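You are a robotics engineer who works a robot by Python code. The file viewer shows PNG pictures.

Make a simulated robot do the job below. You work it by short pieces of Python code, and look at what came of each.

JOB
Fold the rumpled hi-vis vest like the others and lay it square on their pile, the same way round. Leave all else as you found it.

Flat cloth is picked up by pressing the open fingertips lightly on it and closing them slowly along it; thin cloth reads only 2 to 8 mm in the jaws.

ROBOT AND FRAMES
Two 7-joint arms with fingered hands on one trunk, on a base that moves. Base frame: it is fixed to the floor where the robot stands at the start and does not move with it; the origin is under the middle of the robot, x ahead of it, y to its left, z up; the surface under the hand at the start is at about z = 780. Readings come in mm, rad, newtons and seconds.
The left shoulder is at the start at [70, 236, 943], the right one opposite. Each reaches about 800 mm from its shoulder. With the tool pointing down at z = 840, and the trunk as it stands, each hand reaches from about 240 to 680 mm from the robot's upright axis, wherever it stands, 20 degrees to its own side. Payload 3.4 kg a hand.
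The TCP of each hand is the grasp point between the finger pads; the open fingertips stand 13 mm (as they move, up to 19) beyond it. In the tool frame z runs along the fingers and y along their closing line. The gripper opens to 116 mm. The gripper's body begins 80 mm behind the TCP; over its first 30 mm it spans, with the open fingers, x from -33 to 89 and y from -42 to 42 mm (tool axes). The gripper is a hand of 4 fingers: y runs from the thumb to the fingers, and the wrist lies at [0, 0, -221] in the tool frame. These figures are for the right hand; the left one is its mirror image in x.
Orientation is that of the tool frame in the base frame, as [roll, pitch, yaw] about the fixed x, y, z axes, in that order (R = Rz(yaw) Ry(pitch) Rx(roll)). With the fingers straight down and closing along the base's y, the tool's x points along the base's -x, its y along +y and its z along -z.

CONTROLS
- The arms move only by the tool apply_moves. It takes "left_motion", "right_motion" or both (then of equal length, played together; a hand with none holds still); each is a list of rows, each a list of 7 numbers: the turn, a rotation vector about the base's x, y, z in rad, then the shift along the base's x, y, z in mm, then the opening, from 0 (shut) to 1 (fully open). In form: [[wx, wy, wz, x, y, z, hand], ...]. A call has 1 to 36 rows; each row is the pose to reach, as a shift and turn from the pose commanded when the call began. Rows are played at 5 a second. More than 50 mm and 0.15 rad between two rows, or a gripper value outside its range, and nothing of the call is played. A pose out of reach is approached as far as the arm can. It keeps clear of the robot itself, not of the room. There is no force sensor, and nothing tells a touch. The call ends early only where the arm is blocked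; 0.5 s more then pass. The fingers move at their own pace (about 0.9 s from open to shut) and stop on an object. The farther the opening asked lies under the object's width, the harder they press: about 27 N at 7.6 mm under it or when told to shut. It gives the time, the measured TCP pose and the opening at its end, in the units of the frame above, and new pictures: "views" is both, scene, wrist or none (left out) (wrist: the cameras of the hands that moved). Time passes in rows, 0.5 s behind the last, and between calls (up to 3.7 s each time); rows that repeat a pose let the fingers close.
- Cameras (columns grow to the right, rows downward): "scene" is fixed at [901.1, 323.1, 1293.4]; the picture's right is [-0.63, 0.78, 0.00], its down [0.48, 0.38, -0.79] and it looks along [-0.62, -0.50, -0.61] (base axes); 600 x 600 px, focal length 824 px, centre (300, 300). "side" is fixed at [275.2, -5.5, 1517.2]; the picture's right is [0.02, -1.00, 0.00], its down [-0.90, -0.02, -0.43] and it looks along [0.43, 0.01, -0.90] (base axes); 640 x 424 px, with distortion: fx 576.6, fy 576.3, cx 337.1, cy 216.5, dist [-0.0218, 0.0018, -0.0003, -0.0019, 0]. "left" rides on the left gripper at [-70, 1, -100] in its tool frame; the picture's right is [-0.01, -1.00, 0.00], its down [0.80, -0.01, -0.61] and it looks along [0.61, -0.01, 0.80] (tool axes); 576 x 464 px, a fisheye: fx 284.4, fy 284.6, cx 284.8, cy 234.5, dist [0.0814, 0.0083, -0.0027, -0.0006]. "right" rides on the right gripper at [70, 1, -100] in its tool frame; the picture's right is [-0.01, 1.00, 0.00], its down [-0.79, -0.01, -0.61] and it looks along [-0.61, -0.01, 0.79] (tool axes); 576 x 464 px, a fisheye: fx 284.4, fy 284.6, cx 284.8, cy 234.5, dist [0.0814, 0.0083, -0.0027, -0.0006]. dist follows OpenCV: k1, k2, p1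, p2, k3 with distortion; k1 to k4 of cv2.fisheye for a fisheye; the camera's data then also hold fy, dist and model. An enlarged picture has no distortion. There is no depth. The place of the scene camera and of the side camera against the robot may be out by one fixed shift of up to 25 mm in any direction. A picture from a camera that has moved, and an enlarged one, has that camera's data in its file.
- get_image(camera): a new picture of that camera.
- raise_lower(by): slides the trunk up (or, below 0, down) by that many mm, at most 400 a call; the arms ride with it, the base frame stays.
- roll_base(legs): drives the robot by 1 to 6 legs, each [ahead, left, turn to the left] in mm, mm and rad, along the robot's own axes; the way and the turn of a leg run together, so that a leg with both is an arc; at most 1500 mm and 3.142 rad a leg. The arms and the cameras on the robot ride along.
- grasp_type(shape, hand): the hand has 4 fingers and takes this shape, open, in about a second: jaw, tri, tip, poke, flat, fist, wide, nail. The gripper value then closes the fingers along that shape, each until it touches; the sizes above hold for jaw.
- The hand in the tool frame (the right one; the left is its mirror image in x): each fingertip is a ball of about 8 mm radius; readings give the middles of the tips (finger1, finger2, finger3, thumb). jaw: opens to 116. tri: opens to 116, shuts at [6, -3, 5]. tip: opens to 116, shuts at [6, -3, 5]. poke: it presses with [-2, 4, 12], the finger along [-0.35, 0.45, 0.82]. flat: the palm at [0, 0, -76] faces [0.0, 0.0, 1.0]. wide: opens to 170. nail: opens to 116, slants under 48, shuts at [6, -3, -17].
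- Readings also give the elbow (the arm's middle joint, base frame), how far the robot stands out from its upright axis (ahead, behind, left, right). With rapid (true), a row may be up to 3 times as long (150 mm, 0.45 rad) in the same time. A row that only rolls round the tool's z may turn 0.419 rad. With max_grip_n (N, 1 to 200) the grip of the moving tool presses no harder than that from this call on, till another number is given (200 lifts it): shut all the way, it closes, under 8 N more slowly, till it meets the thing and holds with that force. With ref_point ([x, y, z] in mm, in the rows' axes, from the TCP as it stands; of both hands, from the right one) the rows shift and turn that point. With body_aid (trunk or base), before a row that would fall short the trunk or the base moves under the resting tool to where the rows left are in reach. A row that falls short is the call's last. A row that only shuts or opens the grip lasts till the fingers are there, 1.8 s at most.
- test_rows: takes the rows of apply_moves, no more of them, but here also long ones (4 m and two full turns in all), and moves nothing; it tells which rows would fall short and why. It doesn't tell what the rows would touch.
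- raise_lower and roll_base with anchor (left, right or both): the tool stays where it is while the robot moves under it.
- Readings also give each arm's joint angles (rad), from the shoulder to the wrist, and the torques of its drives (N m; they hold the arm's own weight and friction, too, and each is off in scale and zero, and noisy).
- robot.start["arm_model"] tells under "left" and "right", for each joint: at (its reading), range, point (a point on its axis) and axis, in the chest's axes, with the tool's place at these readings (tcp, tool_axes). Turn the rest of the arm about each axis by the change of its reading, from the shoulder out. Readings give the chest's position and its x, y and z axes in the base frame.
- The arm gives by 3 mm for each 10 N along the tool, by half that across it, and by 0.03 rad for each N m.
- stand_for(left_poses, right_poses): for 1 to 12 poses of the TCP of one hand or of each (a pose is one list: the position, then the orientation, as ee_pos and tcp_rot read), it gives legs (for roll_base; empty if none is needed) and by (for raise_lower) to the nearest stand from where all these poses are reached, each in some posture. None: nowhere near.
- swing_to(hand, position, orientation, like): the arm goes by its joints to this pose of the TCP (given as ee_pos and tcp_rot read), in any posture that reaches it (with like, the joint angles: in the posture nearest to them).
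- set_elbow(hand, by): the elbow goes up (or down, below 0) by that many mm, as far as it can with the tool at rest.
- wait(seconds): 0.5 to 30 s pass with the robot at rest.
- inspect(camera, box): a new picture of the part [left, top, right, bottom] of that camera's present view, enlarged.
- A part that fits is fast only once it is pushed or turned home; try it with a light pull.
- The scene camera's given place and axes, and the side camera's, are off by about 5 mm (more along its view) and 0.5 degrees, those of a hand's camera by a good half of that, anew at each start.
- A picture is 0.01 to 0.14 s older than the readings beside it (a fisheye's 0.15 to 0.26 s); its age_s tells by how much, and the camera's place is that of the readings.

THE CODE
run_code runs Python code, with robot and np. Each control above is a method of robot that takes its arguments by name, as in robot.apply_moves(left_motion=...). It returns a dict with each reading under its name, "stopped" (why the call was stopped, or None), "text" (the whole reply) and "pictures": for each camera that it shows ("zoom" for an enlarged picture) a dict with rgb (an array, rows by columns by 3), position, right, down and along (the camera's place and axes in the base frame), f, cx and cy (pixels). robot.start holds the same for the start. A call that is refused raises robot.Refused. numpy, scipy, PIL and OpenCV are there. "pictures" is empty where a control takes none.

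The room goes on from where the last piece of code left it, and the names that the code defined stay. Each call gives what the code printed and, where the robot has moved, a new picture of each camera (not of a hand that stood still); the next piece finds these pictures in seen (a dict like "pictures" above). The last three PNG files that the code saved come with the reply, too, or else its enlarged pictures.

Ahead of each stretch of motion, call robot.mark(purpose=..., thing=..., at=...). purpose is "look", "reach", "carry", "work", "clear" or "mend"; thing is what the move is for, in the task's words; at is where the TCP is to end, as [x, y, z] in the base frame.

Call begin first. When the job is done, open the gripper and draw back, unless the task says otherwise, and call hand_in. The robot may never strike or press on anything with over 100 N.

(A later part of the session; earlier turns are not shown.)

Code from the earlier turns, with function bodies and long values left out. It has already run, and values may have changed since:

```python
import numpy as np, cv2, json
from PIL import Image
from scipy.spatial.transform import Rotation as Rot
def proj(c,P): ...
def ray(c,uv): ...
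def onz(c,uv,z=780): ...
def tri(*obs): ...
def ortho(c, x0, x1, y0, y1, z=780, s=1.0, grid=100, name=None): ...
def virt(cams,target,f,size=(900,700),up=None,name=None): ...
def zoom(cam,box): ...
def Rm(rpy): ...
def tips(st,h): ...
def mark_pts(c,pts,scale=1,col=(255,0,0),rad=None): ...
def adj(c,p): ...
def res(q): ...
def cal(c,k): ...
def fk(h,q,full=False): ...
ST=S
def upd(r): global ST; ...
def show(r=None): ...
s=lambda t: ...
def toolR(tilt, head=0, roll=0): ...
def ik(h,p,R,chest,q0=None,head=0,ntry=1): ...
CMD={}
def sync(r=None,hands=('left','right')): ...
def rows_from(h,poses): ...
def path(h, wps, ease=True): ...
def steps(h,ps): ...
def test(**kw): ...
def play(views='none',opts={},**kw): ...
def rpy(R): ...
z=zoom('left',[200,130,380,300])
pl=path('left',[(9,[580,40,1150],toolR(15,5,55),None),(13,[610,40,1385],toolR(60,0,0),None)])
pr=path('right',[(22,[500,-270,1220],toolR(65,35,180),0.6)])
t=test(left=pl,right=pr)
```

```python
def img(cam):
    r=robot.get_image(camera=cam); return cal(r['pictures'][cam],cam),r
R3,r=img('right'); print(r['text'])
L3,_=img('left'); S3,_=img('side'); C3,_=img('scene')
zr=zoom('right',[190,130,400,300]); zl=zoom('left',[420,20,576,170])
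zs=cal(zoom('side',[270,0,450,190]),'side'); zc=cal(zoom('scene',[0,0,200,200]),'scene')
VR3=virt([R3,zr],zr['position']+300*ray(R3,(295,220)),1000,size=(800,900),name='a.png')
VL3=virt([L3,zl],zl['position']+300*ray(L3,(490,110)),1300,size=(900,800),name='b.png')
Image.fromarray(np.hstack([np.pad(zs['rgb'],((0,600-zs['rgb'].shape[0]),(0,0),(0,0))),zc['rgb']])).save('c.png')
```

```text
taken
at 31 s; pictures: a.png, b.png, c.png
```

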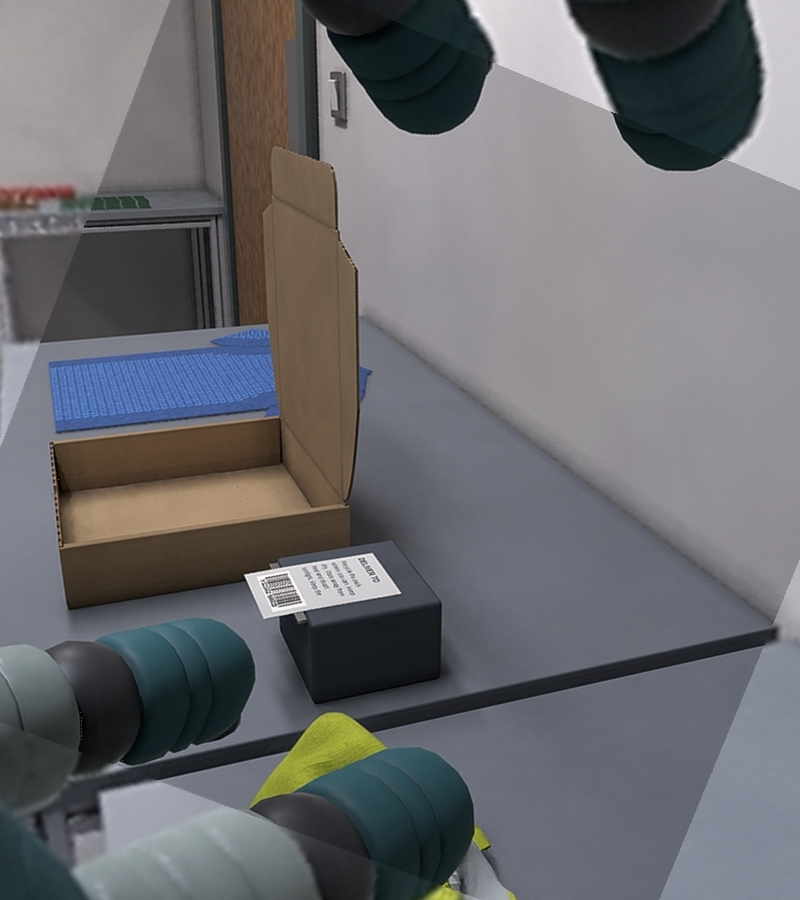

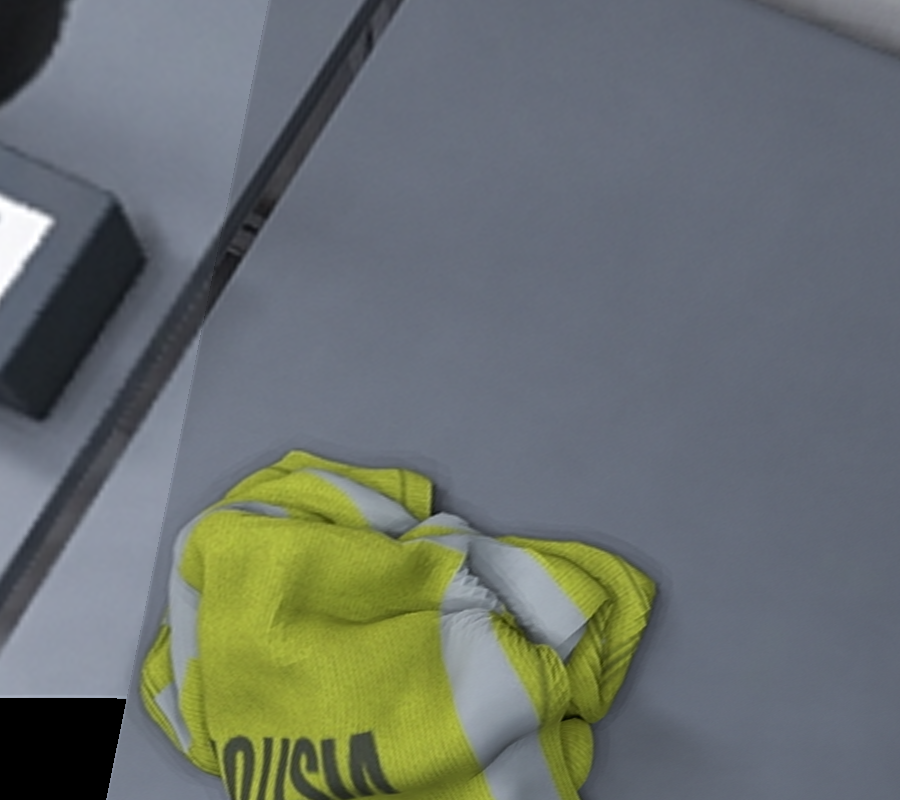

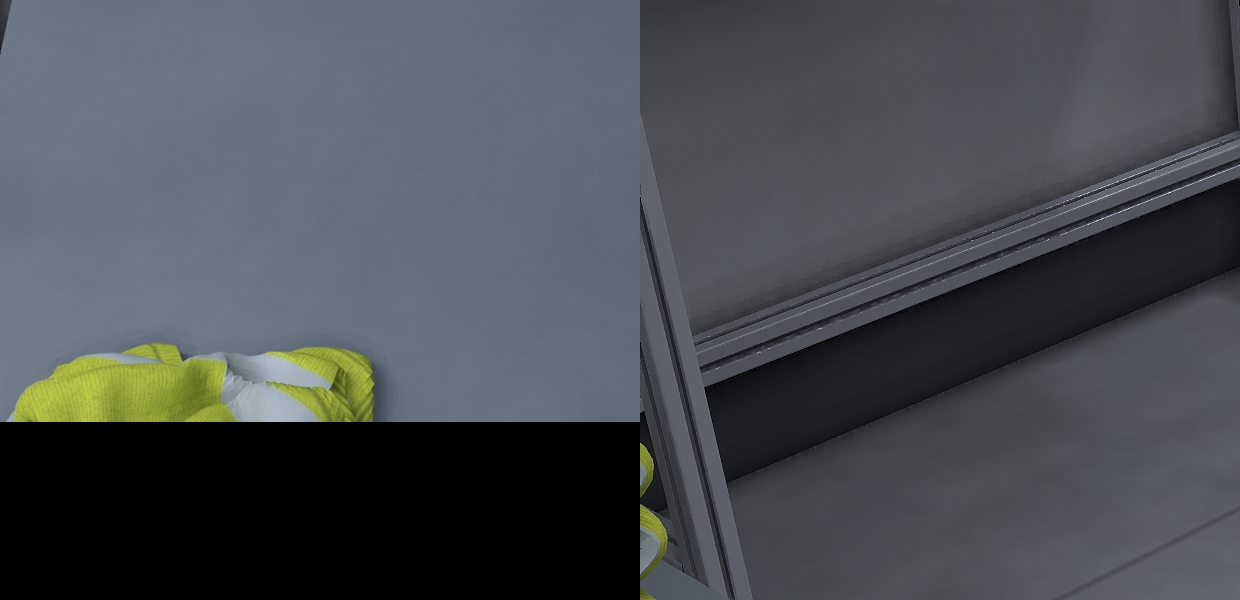

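```python
Image.fromarray(S3['rgb']).save('a.png'); Image.fromarray(C3['rgb']).save('b.png')
Image.fromarray(np.hstack([L3['rgb'],R3['rgb']])).save('c.png')
for c in (L3,R3): print(c['position'],c['along'],c['right'])
```

```text
[ 520.9  -29.5 1436.5] [ 0.6975  0.5848 -0.4142] [-0.546   0.0593 -0.8357]
[ 459.3 -374.3 1262.5] [ 0.3254  0.8904 -0.3184] [-0.4565 -0.147  -0.8775]
at 31 s; pictures: a.png, b.png, c.png
```

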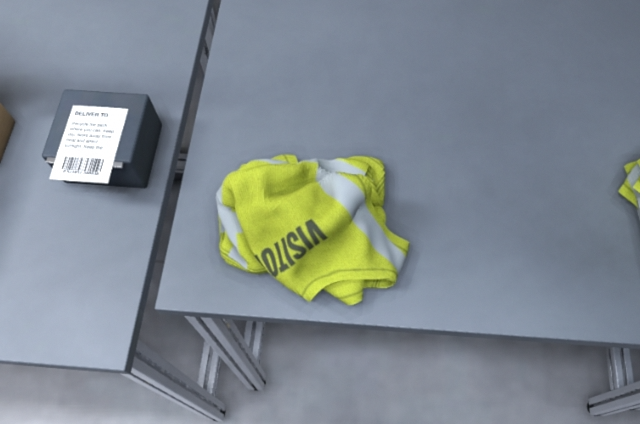

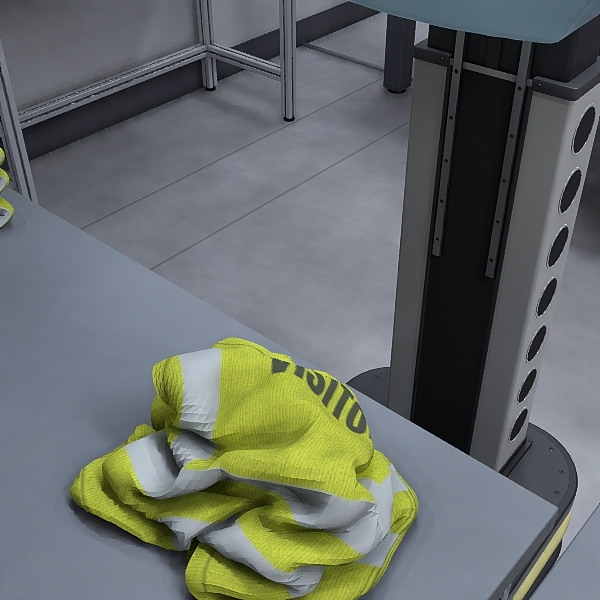

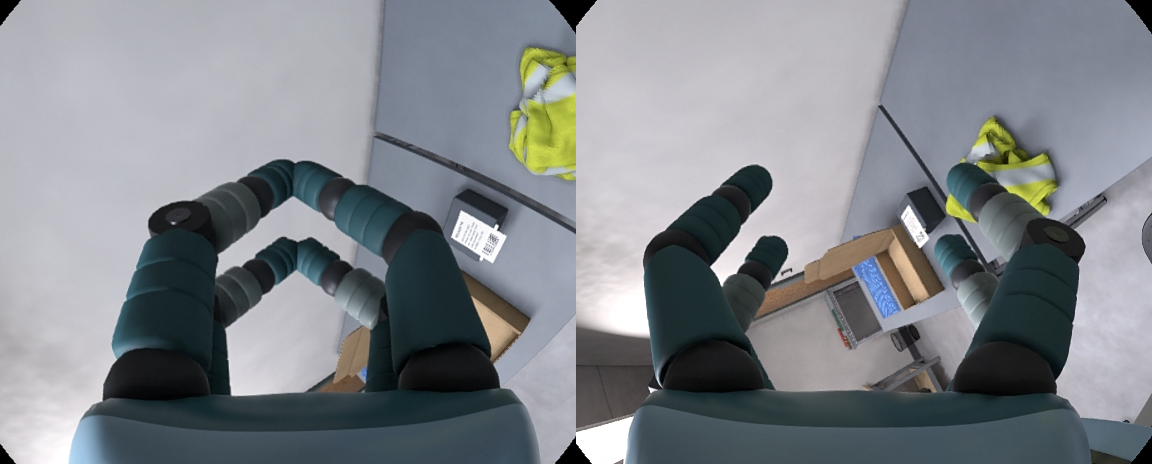

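```python
def mosaic(cam,boxes,base=None):
    b=base or img(cam)[0]
    return [b]+[cal(zoom(cam,x),cam) for x in boxes]
ms=mosaic('side',[[210,145,320,250],[310,145,420,250],[210,210,320,315],[310,210,420,315]])
VS=virt(ms,onz(ms[0],(313,230),810),3600,size=(1350,1050),up=[1,0,0],name='a.png')
mc=mosaic('scene',[[60,400,260,600],[230,400,430,600],[130,320,400,520]])
VC=virt(mc,onz(mc[0],(245,470),800),2600,size=(1200,950),name='b.png')
mr=mosaic('right',[[360,105,490,230]])
VR=virt(mr,[580,20,820],3000,size=(1100,900),name='c.png')
ml=mosaic('left',[[490,35,576,110],[490,100,576,190]])
VL=virt(ml,[600,20,820],3000,size=(1100,900),up=[1,0,0])
```

```text
at 31 s; pictures: a.png, b.png, c.png
```

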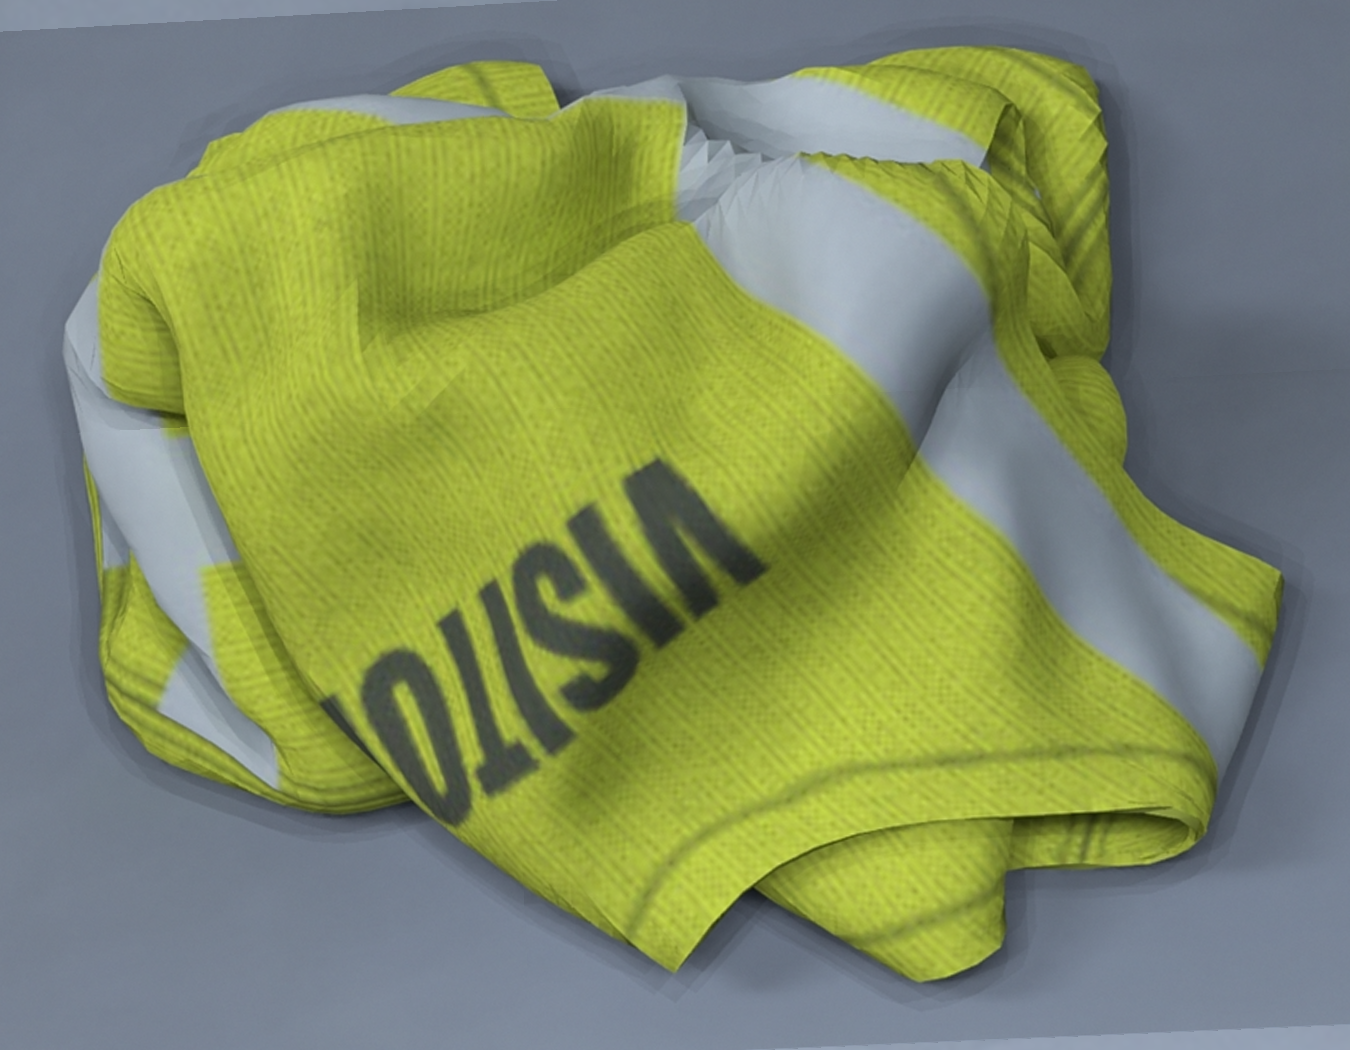

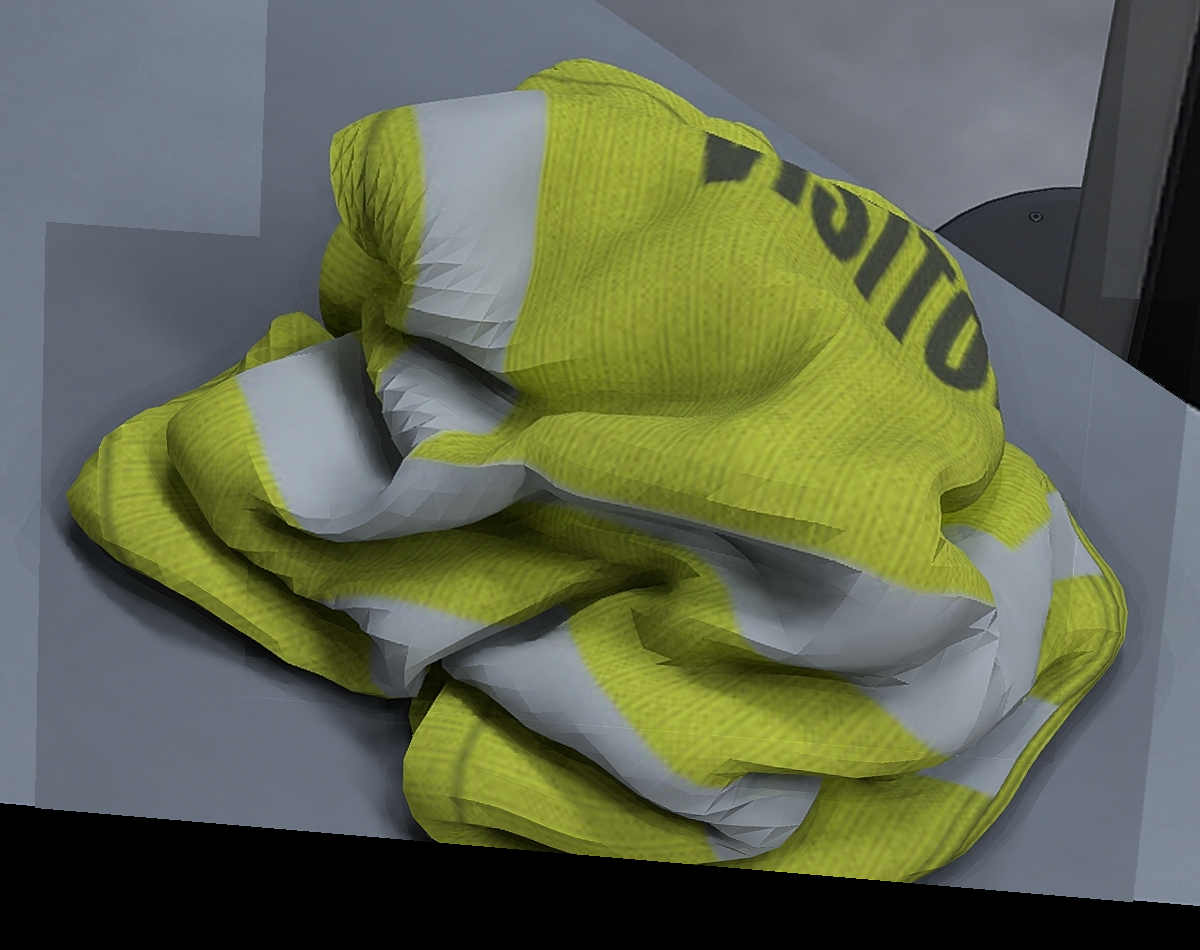

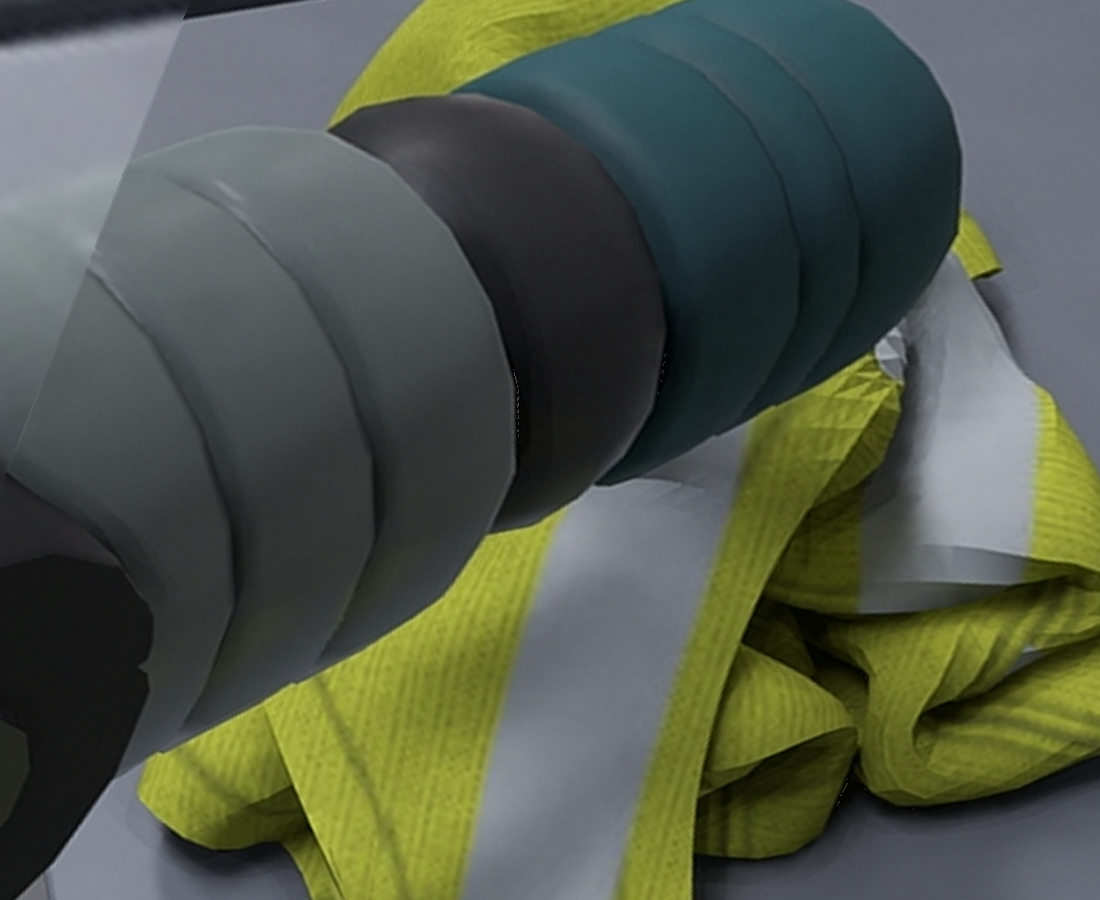

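```python
VR=virt(mr+[zoom('right',[420,150,490,225])],[545,-50,800],3600,size=(1100,800))
VL=virt(ml,[600,-10,820],3000,size=(1100,800),up=[1,0,0])
Image.fromarray(np.vstack([VR['rgb'],VL['rgb']])).save('a.png')
for uv in [(1282,572),(1258,665),(1215,765),(1200,835),(1010,868),(930,982),(678,970),(1100,480),(1070,620)]: print(uv,onz(VS,uv,790).round())
print('V top',tri((VS,(765,572)),(VC,(705,132))), 'V bottom',tri((VS,(660,460)),(VC,(706,183))))
print('ridge',tri((VS,(990,300)),(VC,(415,108))))
```

```text
(1282, 572) [577. -98. 790.]
(1258, 665) [556. -92. 790.]
(1215, 765) [534. -81. 790.]
(1200, 835) [519. -77. 790.]
(1010, 868) [512. -38. 790.]
(930, 982) [488. -21. 790.]
(678, 970) [492.  30. 790.]
(1100, 480) [600. -61. 790.]
(1070, 620) [567. -53. 790.]
V top (array([550. ,  10.9, 858.5]), array([0.9, 0.9])) V bottom (array([570.4,  30.4, 867.6]), array([0.5, 0.5]))
ridge (array([602.1, -34.5, 870.5]), array([0.3, 0.3]))
at 31 s; pictures: a.png
```

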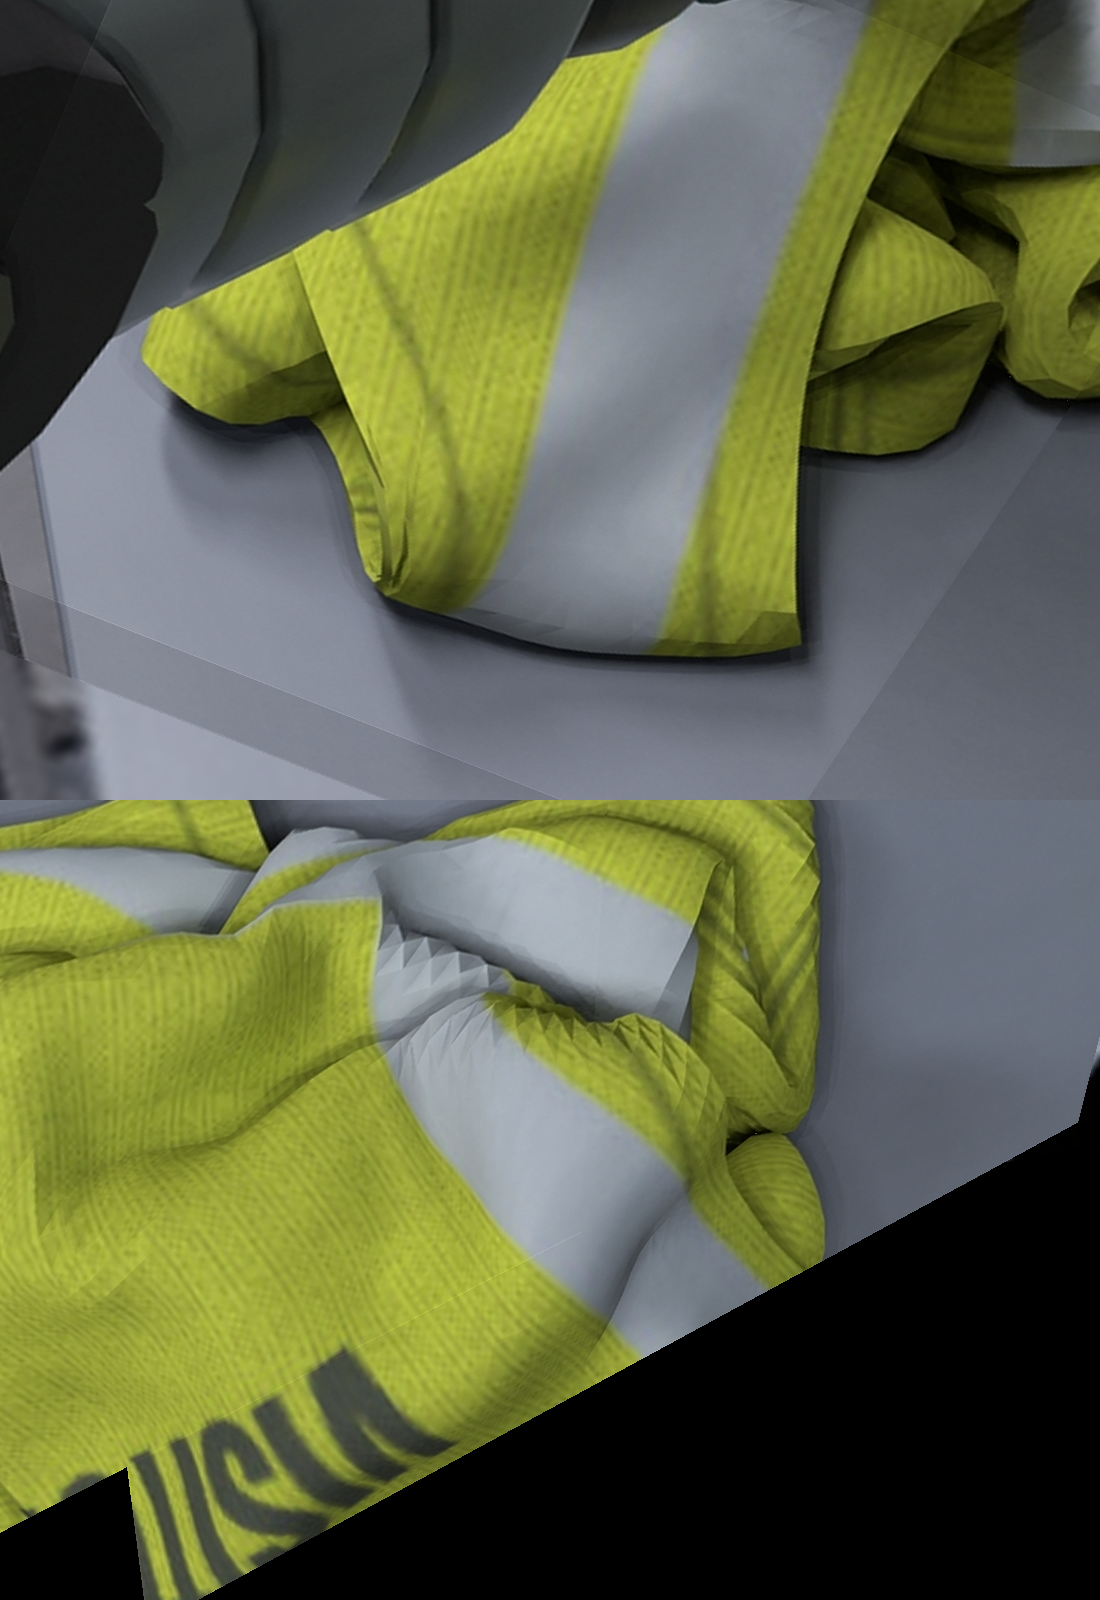

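```python
def on_curve(c1,uv,c2,poly,zr=(780,920)):
    poly=np.array(poly,float); best=None
    for z_ in np.arange(*zr,0.5):
        p=onz(c1,uv,z_); q=proj(c2,p)
        a=poly[:-1]; b=poly[1:]; t=np.clip(((q-a)*(b-a)).sum(1)/((b-a)**2).sum(1),0,1)
        d=np.linalg.norm(a+t[:,None]*(b-a)-q,axis=1).min()
        if best is None or d<best[0]: best=(d,p)
    return best[1].round(1),round(best[0],1)
outer=[(655,645),(690,520),(740,380),(800,200),(865,30)]; inner=[(470,605),(515,520),(560,340),(610,160),(660,30)]
for uv in [(1258,660),(1190,590),(1110,500),(1030,400)]: print('outer',on_curve(VS,uv,VR,outer))
for uv in [(1212,755),(1150,685),(1075,630),(1005,535)]: print('inner',on_curve(VS,uv,VR,inner))
for uv in [(1170,520),(1125,470)]: print('armhole',on_curve(VS,uv,VR,[(800,640),(797,520),(808,360),(850,230),(900,120)]))
for uv in [(1100,812),(980,818)]: print('neck',on_curve(VS,uv,VR,[(385,485),(345,400),(295,250)]))
print(tri((VS,(1282,572)),(VR,(800,645))),tri((VS,(1200,835)),(VR,(385,585))))
```

```text
outer (array([553.2, -90.3, 800.5]), np.float64(0.4))
outer (array([563.8, -75.9, 813.5]), np.float64(0.2))
outer (array([577.2, -59.3, 829.5]), np.float64(0.7))
outer (array([591.2, -42.9, 848. ]), np.float64(0.8))
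inner (array([530.2, -78.9, 807. ]), np.float64(0.9))
inner (array([539.8, -65.9, 822. ]), np.float64(0.4))
inner (array([548.8, -50.9, 830. ]), np.float64(0.2))
inner (array([560.8, -36.7, 850.5]), np.float64(0.6))
armhole (array([579.4, -72.7, 814. ]), np.float64(0.1))
armhole (array([585. , -62.8, 827. ]), np.float64(0.6))
neck (array([509.1, -53.8, 833.5]), np.float64(0.3))
neck (array([510.6, -30.8, 827. ]), np.float64(8.4))
(array([574.1, -98.2, 791.9]), array([2.3, 2.3])) (array([513.4, -76.7, 800.3]), array([1.9, 1.9]))
at 31 s; pictures: none, as the robot has not moved
```

```python
H=dict(seen); hs=cal(H['side'],'side'); hc=cal(H['scene'],'scene')
print('hang: R strap',tri((hs,(401,73)),(H['right'],(258,188))),'other corner',tri((hc,(40,59)),(H['right'],(362,207))))
Rg=toolR(0,62,180)
robot.mark(purpose='mend',thing='shoulder strap of the vest, after it slipped from the fingers',at=[550,-70,796])
pl=path('left',[(20,[546,-77,880],Rg,0.47)])
t=test(left=pl)
if 'every row is in reach' in t['text']:
    play(left=pl); show(); print(tips(ST,'left').round(1))
```

```text
hang: R strap (array([ 620.4,  -60.3, 1133.2]), array([33.4, 33.4])) other corner (array([ 568.6, -140.5, 1074. ]), array([27.6, 27.6]))
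left n 20 max step [39.043  0.111]
every row is in reach
left fingertips at the last pose, as now bent (base frame): [[527.0, -71.0, 872.0], [560.0, -89.0, 876.0], [565.0, -81.0, 877.0], [531.0, -63.0, 874.0]]
left at [542.9, -77.6, 878.1] err [-3.1 -0.6 -1.9] 0.092 w 54.0
left [542.9 -77.6 878.1] [-3.09   0.027 -0.559] w 54.0 q [ 1.55  0.25 -1.73  1.58  1.52 -1.46 -0.79] elb [ 440.  194. 1152.]
right [ 502.  -271.5 1221.6] [-2.064  0.084 -1.088] w 72.5 q [ 2.14  1.59 -1.35  2.51  1.7  -1.07 -2.49] elb [ 184. -594. 1182.]
base [98.7, -83.2, -0.001] chest [103.1, -82.2, 1161.5] t 35.3
[[ 507.9  -97.   871.6]
 [ 540.8 -117.1  871. ]
 [ 577.7  -57.8  874. ]
 [ 545.8  -38.1  875.2]]
at 35 s; pictures: scene, left, side
```

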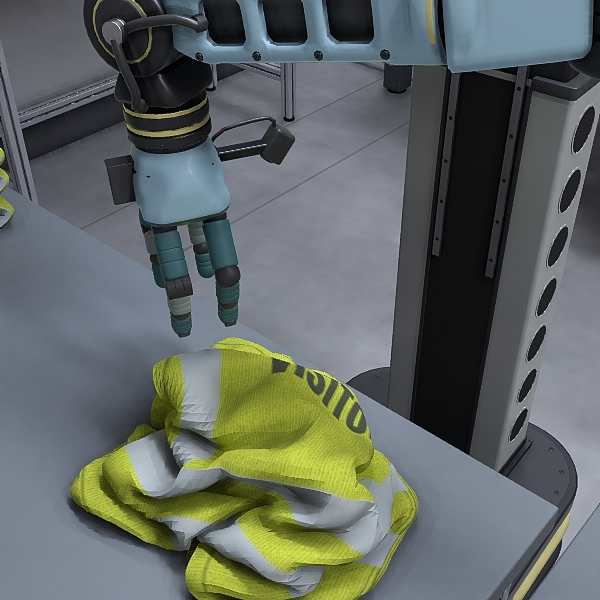

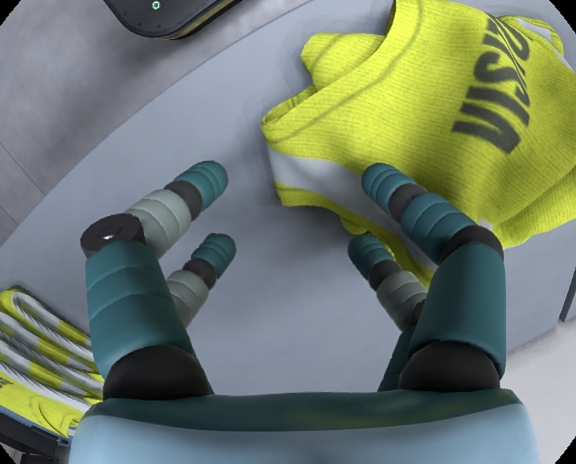

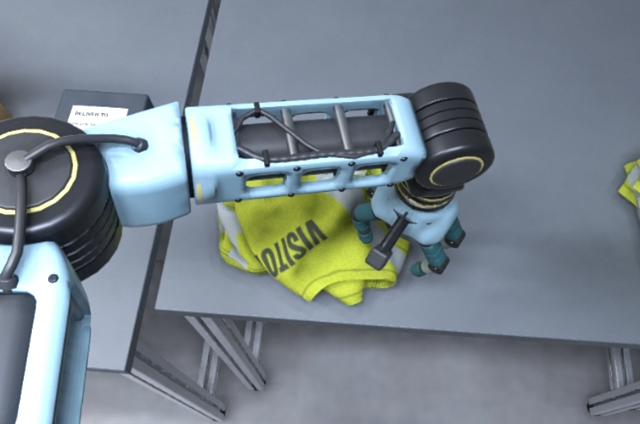

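```python
print(ST['text'][-600:])
sync()
def extra(r):
    return [l for l in r['text'].split('\n') if not any(l.startswith(k) for k in ('clock','left_','right_','trunk travel','robot x','stands out','chest'))]
def play(views='none',opts={},**kw):
    a={h+'_motion':rows_from(h,ps) for h,ps in kw.items()}
    if views!='none': a['views']=views
    r=robot.apply_moves(**a,**opts); upd(r); print(extra(r))
    for h,ps in kw.items():
        CMD[h]=[np.array(ps[-1][0]),ps[-1][1],ps[-1][2]]
        e=np.array(r[h+'_ee_pos'])-CMD[h][0]; ea=Rot.from_matrix(Rm(r[h+'_tcp_rot'])@CMD[h][1].T).magnitude()
        print(h,'at',r[h+'_ee_pos'],'err',e.round(1),round(ea,3),'w',r[h+'_grip_width'],'gaps',gaps(r,h))
    return r
def gaps(r,h):
    f=np.array(r[h+'_fingertips']); return [round(float(np.linalg.norm(f[0]-f[3])),1),round(float(np.linalg.norm(f[1]-f[2])),1)]
def tips_at(p,R,g,h='left'):
    d=6.5+59.5*g; return np.array(p)+np.array([[-19,d,5],[19,d,5],[19,-d,5],[-19,-d,5]])@R.T
z=zoom('left',[220,70,400,250])
Image.fromarray(mark_pts(z,list(tips_at([550,-69.5,796],Rg,0.47))+list(tips_at([550,-69.5,796],Rg,0.0)),scale=1.5,rad=8)).save('a.png')
```

```text
pe: jaw
right_fingertips: [[19.3, 44.4, 5.2], [-19.6, 44.3, 4.5], [-18.8, -43.4, 5.1], [18.5, -43.6, 4.9]]
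right_joint angles: [2.145, 1.593, -1.347, 2.51, 1.705, -1.073, -2.487]
right_joint torques: [3.49, -2.21, 5.17, -2.66, -0.56, 0.52, -0.07]
right_elbow: [184.1, -593.5, 1182.0]
left joints allow a turn about the tool's z of: [2.094, -3.84]
trunk travel left (down, up): [-669.0, 271.0]
robot x, y, heading: [98.7, -83.2, -0.001]
stands out: [501.0, 263.0, 337.0, 576.0]
chest position: [103.1, -82.2, 1161.5]
chest axes: [[1.0, -0.0012, -0.0021], [0.0012, 1.0, 0.0012], [0.0021, -0.0012, 1.0]]
at 35 s; pictures: a.png
```

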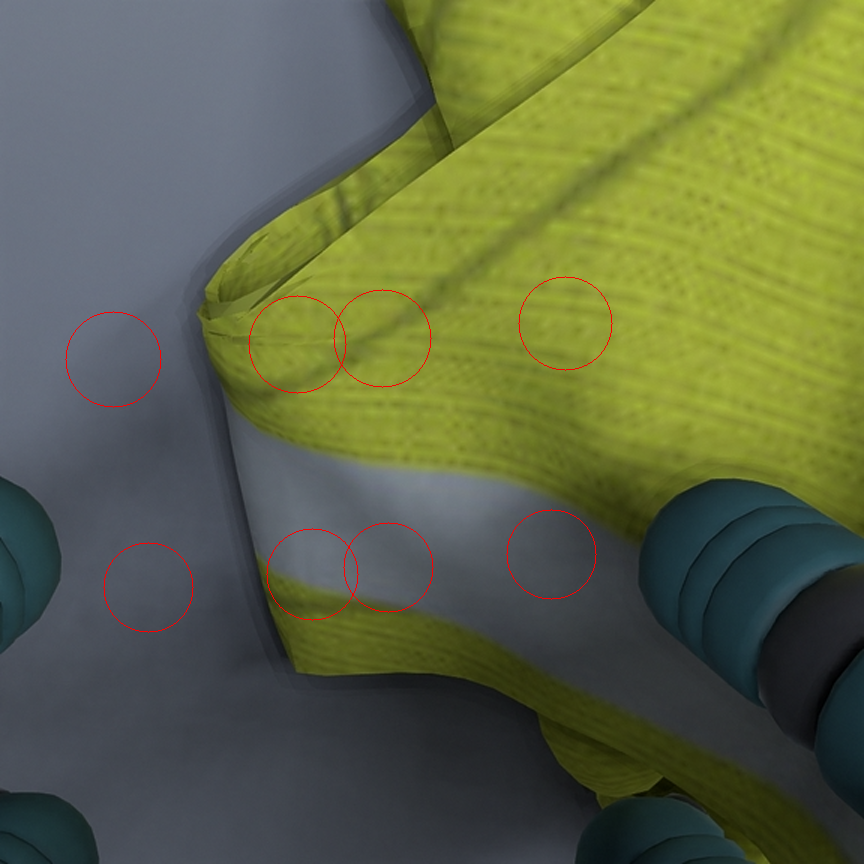

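```python
Rg=toolR(0,65,180)
pl=path('left',[(3,[547,-74,830],Rg,None),(3,[549,-71,796],None,None),(1,None,None,None),(8,None,None,0.0),(2,None,None,None)])
play(left=pl); print(ST['left_fingertips']); print(tips(ST,'left').round(1))
z=zoom('left',[200,110,400,300]); Image.fromarray(z['rgb']).save('a.png')
```

```text
["left joints allow a turn about the tool's z of: [2.269, -3.84]"]
left at [550.8, -70.2, 798.7] err [1.8 0.8 2.7] 0.009 w 18.7 gaps [17.9, 17.4]
[[-18.8, 7.1, -0.1], [18.9, 9.1, 1.3], [19.4, -8.3, 1.5], [-18.2, -10.8, 1.0]]
[[530.8 -68.8 798.8]
 [564.2 -86.4 797.3]
 [571.9 -70.8 797.2]
 [538.8 -52.8 797.8]]
at 40 s; pictures: scene, left, side, a.png
```

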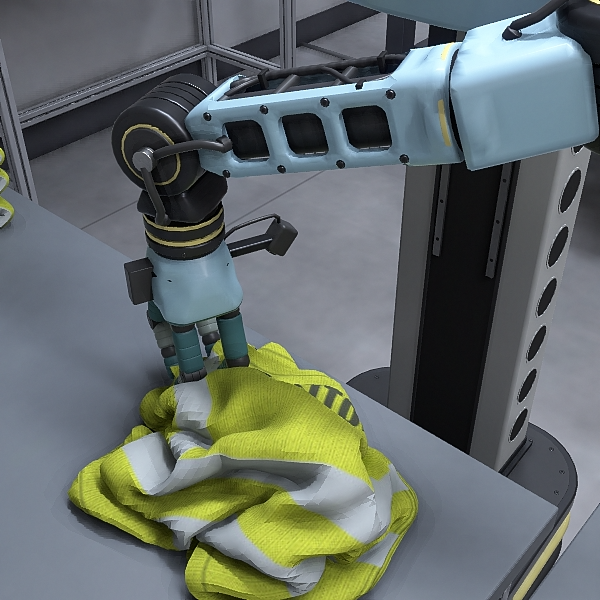

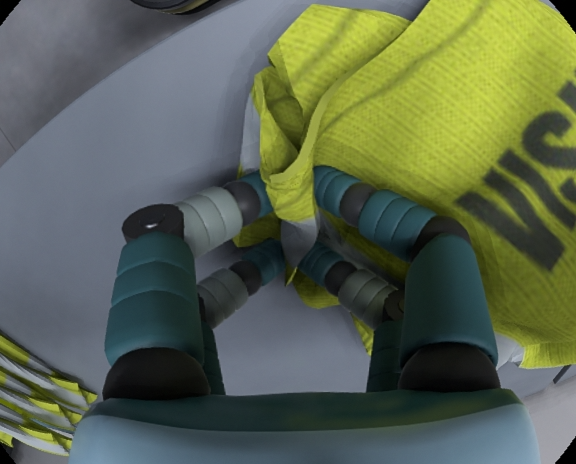

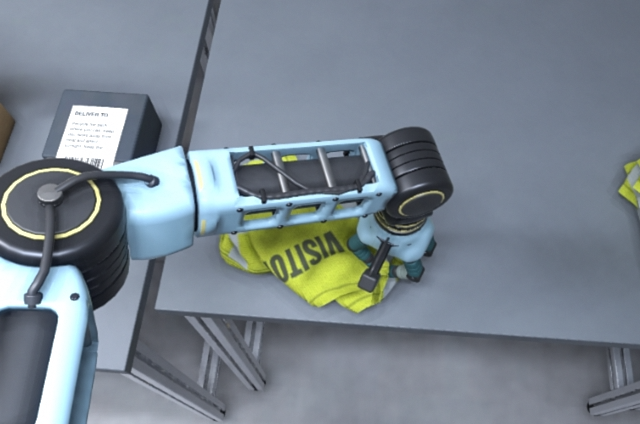

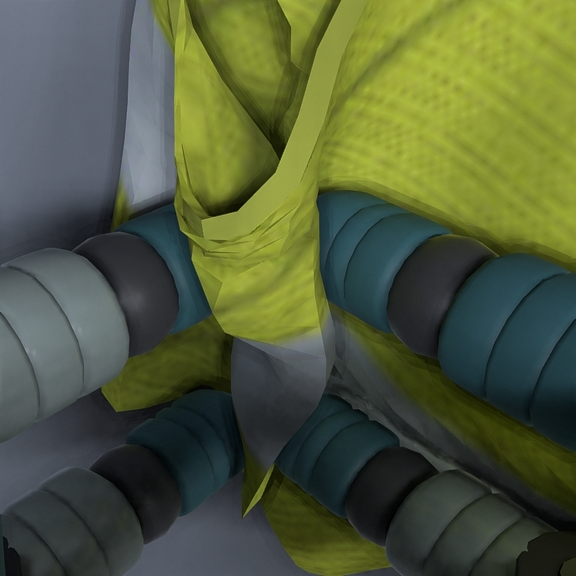

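```python
robot.mark(purpose='work',thing='lift the vest by its shoulder so that it hangs out',at=[610,50,1350])
pl=path('left',[(7,[570,-35,980],toolR(0,0,95),None),(15,[610,50,1350],toolR(50,0,0),None)])
t=test(left=pl)
if 'every row is in reach' in t['text']:
    play(left=pl); show(); print(ST['left_fingertips'])
```

```text
left n 22 max step [35.78   0.122]
every row is in reach
left fingertips at the last pose, as now bent (base frame): [[617.0, 32.0, 1355.0], [619.0, 70.0, 1356.0], [608.0, 70.0, 1343.0], [606.0, 33.0, 1341.0]]
["left joints allow a turn about the tool's z of: [4.014, -1.92]"]
left at [611.7, 50.8, 1351.4] err [1.7 0.8 1.4] 0.006 w 16.6 gaps [16.0, 16.6]
left [ 611.7   50.8 1351.4] [2.27  0.004 1.567] w 16.6 q [ 2.28  0.61 -1.35  1.63  1.45 -1.7   1.  ] elb [ 352.  290. 1325.]
right [ 502.3 -271.2 1221.5] [-2.064  0.084 -1.088] w 72.5 q [ 2.14  1.6  -1.35  2.51  1.7  -1.07 -2.49] elb [ 184. -594. 1182.]
base [98.7, -83.2, -0.001] chest [102.8, -81.3, 1163.4] t 45.9
[[-19.1, 6.4, 0.7], [18.6, 8.3, 1.0], [19.4, -8.3, 1.5], [-18.0, -9.6, 0.6]]
at 46 s; pictures: scene, left, side
```

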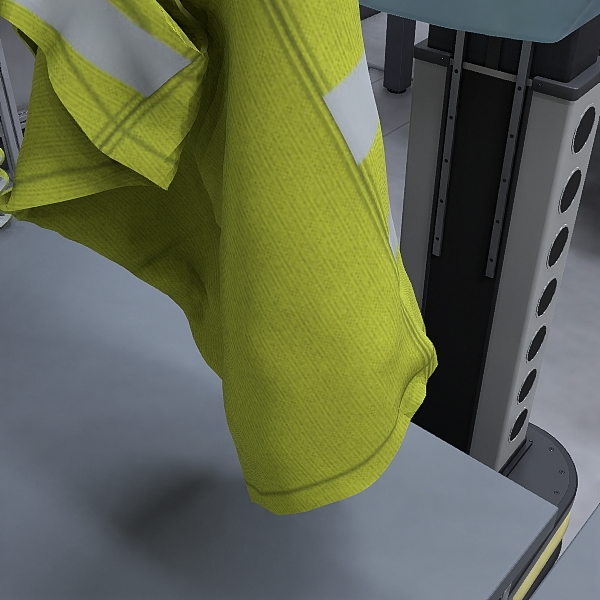

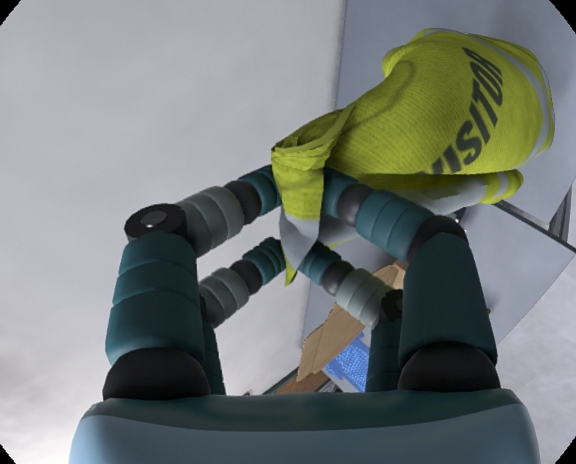

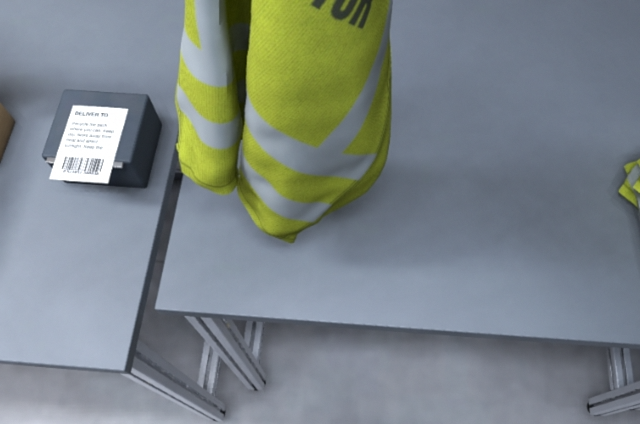

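```python
R4,_=img('right'); L4,_=img('left'); S4,_=img('side'); C4,_=img('scene')
Image.fromarray(np.hstack([np.pad(R4['rgb'],((0,136),(0,0),(0,0))),C4['rgb']])).save('c.png')
mr=mosaic('right',[[190,130,330,300],[290,130,430,300]],R4)
VR=virt(mr,[620,0,1100],1200,size=(900,1100),name='a.png')
mc=mosaic('scene',[[0,0,240,240]],C4); Image.fromarray(mc[1]['rgb']).save('b.png')
```

```text
at 53 s; pictures: c.png, a.png, b.png
```

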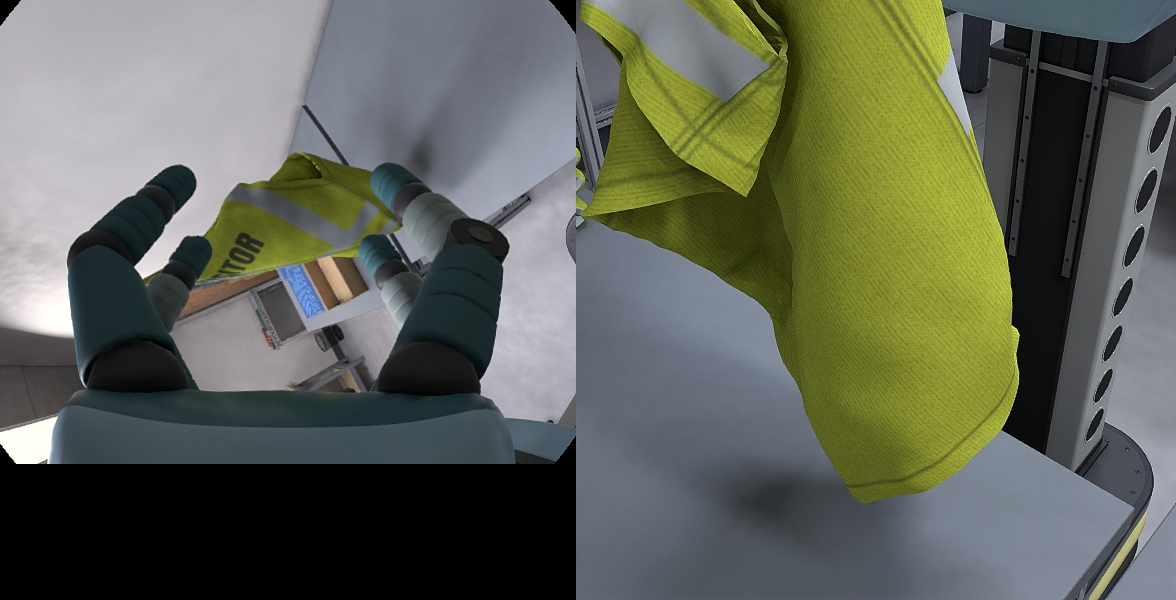

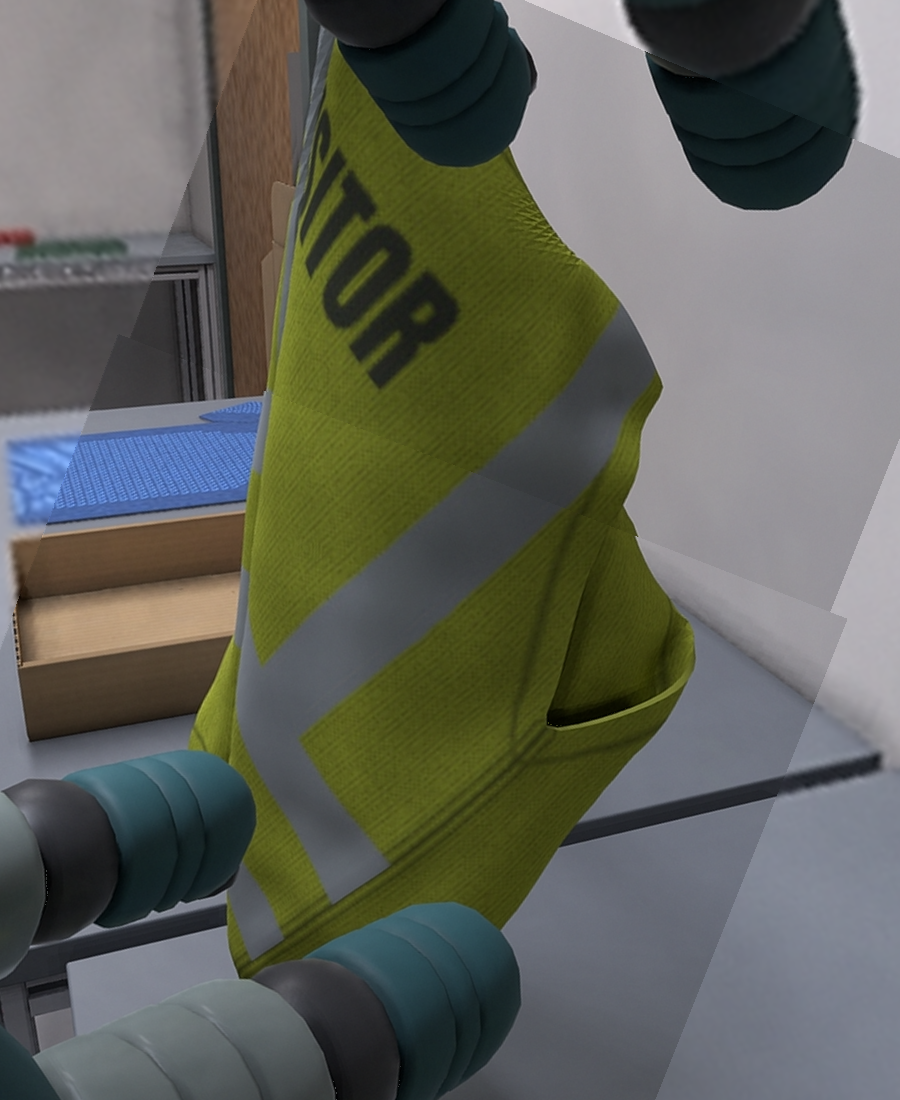

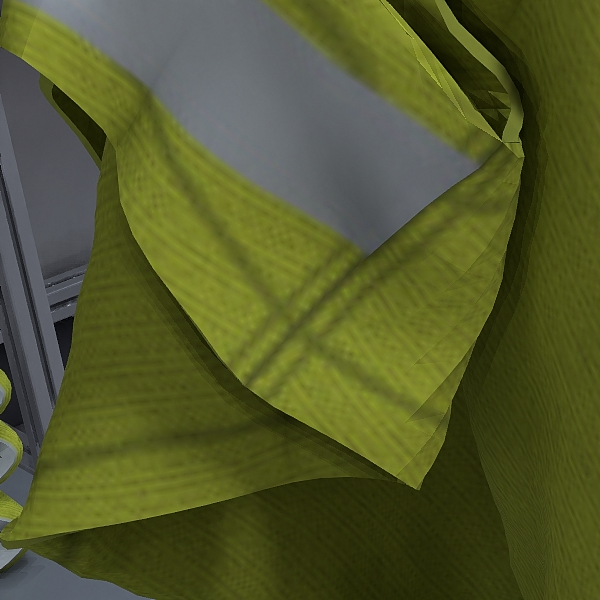

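```python
Z=mc[1]
print('back armhole corner',tri((Z,(3,543)),(VR,(693,645))))
print('front fold',tri((Z,(0,45)),(VR,(660,390))))
print('notch',tri((Z,(42,85)),(VR,(625,505))))
print('R bottom',tri((VR,(382,387)),(S4,(362,27))),'band/stripe',tri((VR,(302,738)),(S4,(364,153))),'armpit',onz(VR,(548,722),1000))
def atdepth(c,uv,d):
    r_=ray(c,uv); return c['position']+r_*d/(r_@c['along'])
for d in (370,390,410,430):
    print(d,[atdepth(Z,uv,d).round().tolist() for uv in [(520,150),(245,388),(420,488),(115,150),(150,20)]])
ml=mosaic('left',[[350,10,560,220]],L4); Image.fromarray(ml[1]['rgb']).save('a.png'); Image.fromarray(S4['rgb']).save('b.png')
```

```text
back armhole corner (array([ 717.1,  -22.1, 1052.7]), array([2.2, 2.2]))
front fold (array([ 700.4,  -10.7, 1154.3]), array([1.3, 1.3]))
notch (array([ 664.8,  -52.5, 1128.1]), array([3.6, 3.6]))
R bottom (array([ 589.7,  -17.2, 1168.7]), array([1.3, 1.3])) band/stripe (array([ 554.1,  -24.9, 1050.1]), array([0., 0.])) armpit [ 678.46100061   28.31550821 1000.        ]
370 [[653.0, 70.0, 1140.0], [704.0, 48.0, 1106.0], [693.0, 79.0, 1092.0], [699.0, 14.0, 1140.0], [684.0, 10.0, 1159.0]]
390 [[639.0, 56.0, 1132.0], [693.0, 33.0, 1097.0], [682.0, 66.0, 1082.0], [687.0, -3.0, 1132.0], [672.0, -8.0, 1152.0]]
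410 [[626.0, 43.0, 1125.0], [682.0, 18.0, 1087.0], [670.0, 53.0, 1072.0], [676.0, -20.0, 1125.0], [659.0, -25.0, 1145.0]]
430 [[612.0, 29.0, 1117.0], [671.0, 3.0, 1078.0], [658.0, 39.0, 1061.0], [665.0, -37.0, 1117.0], [647.0, -42.0, 1139.0]]
at 53 s; pictures: a.png, b.png
```

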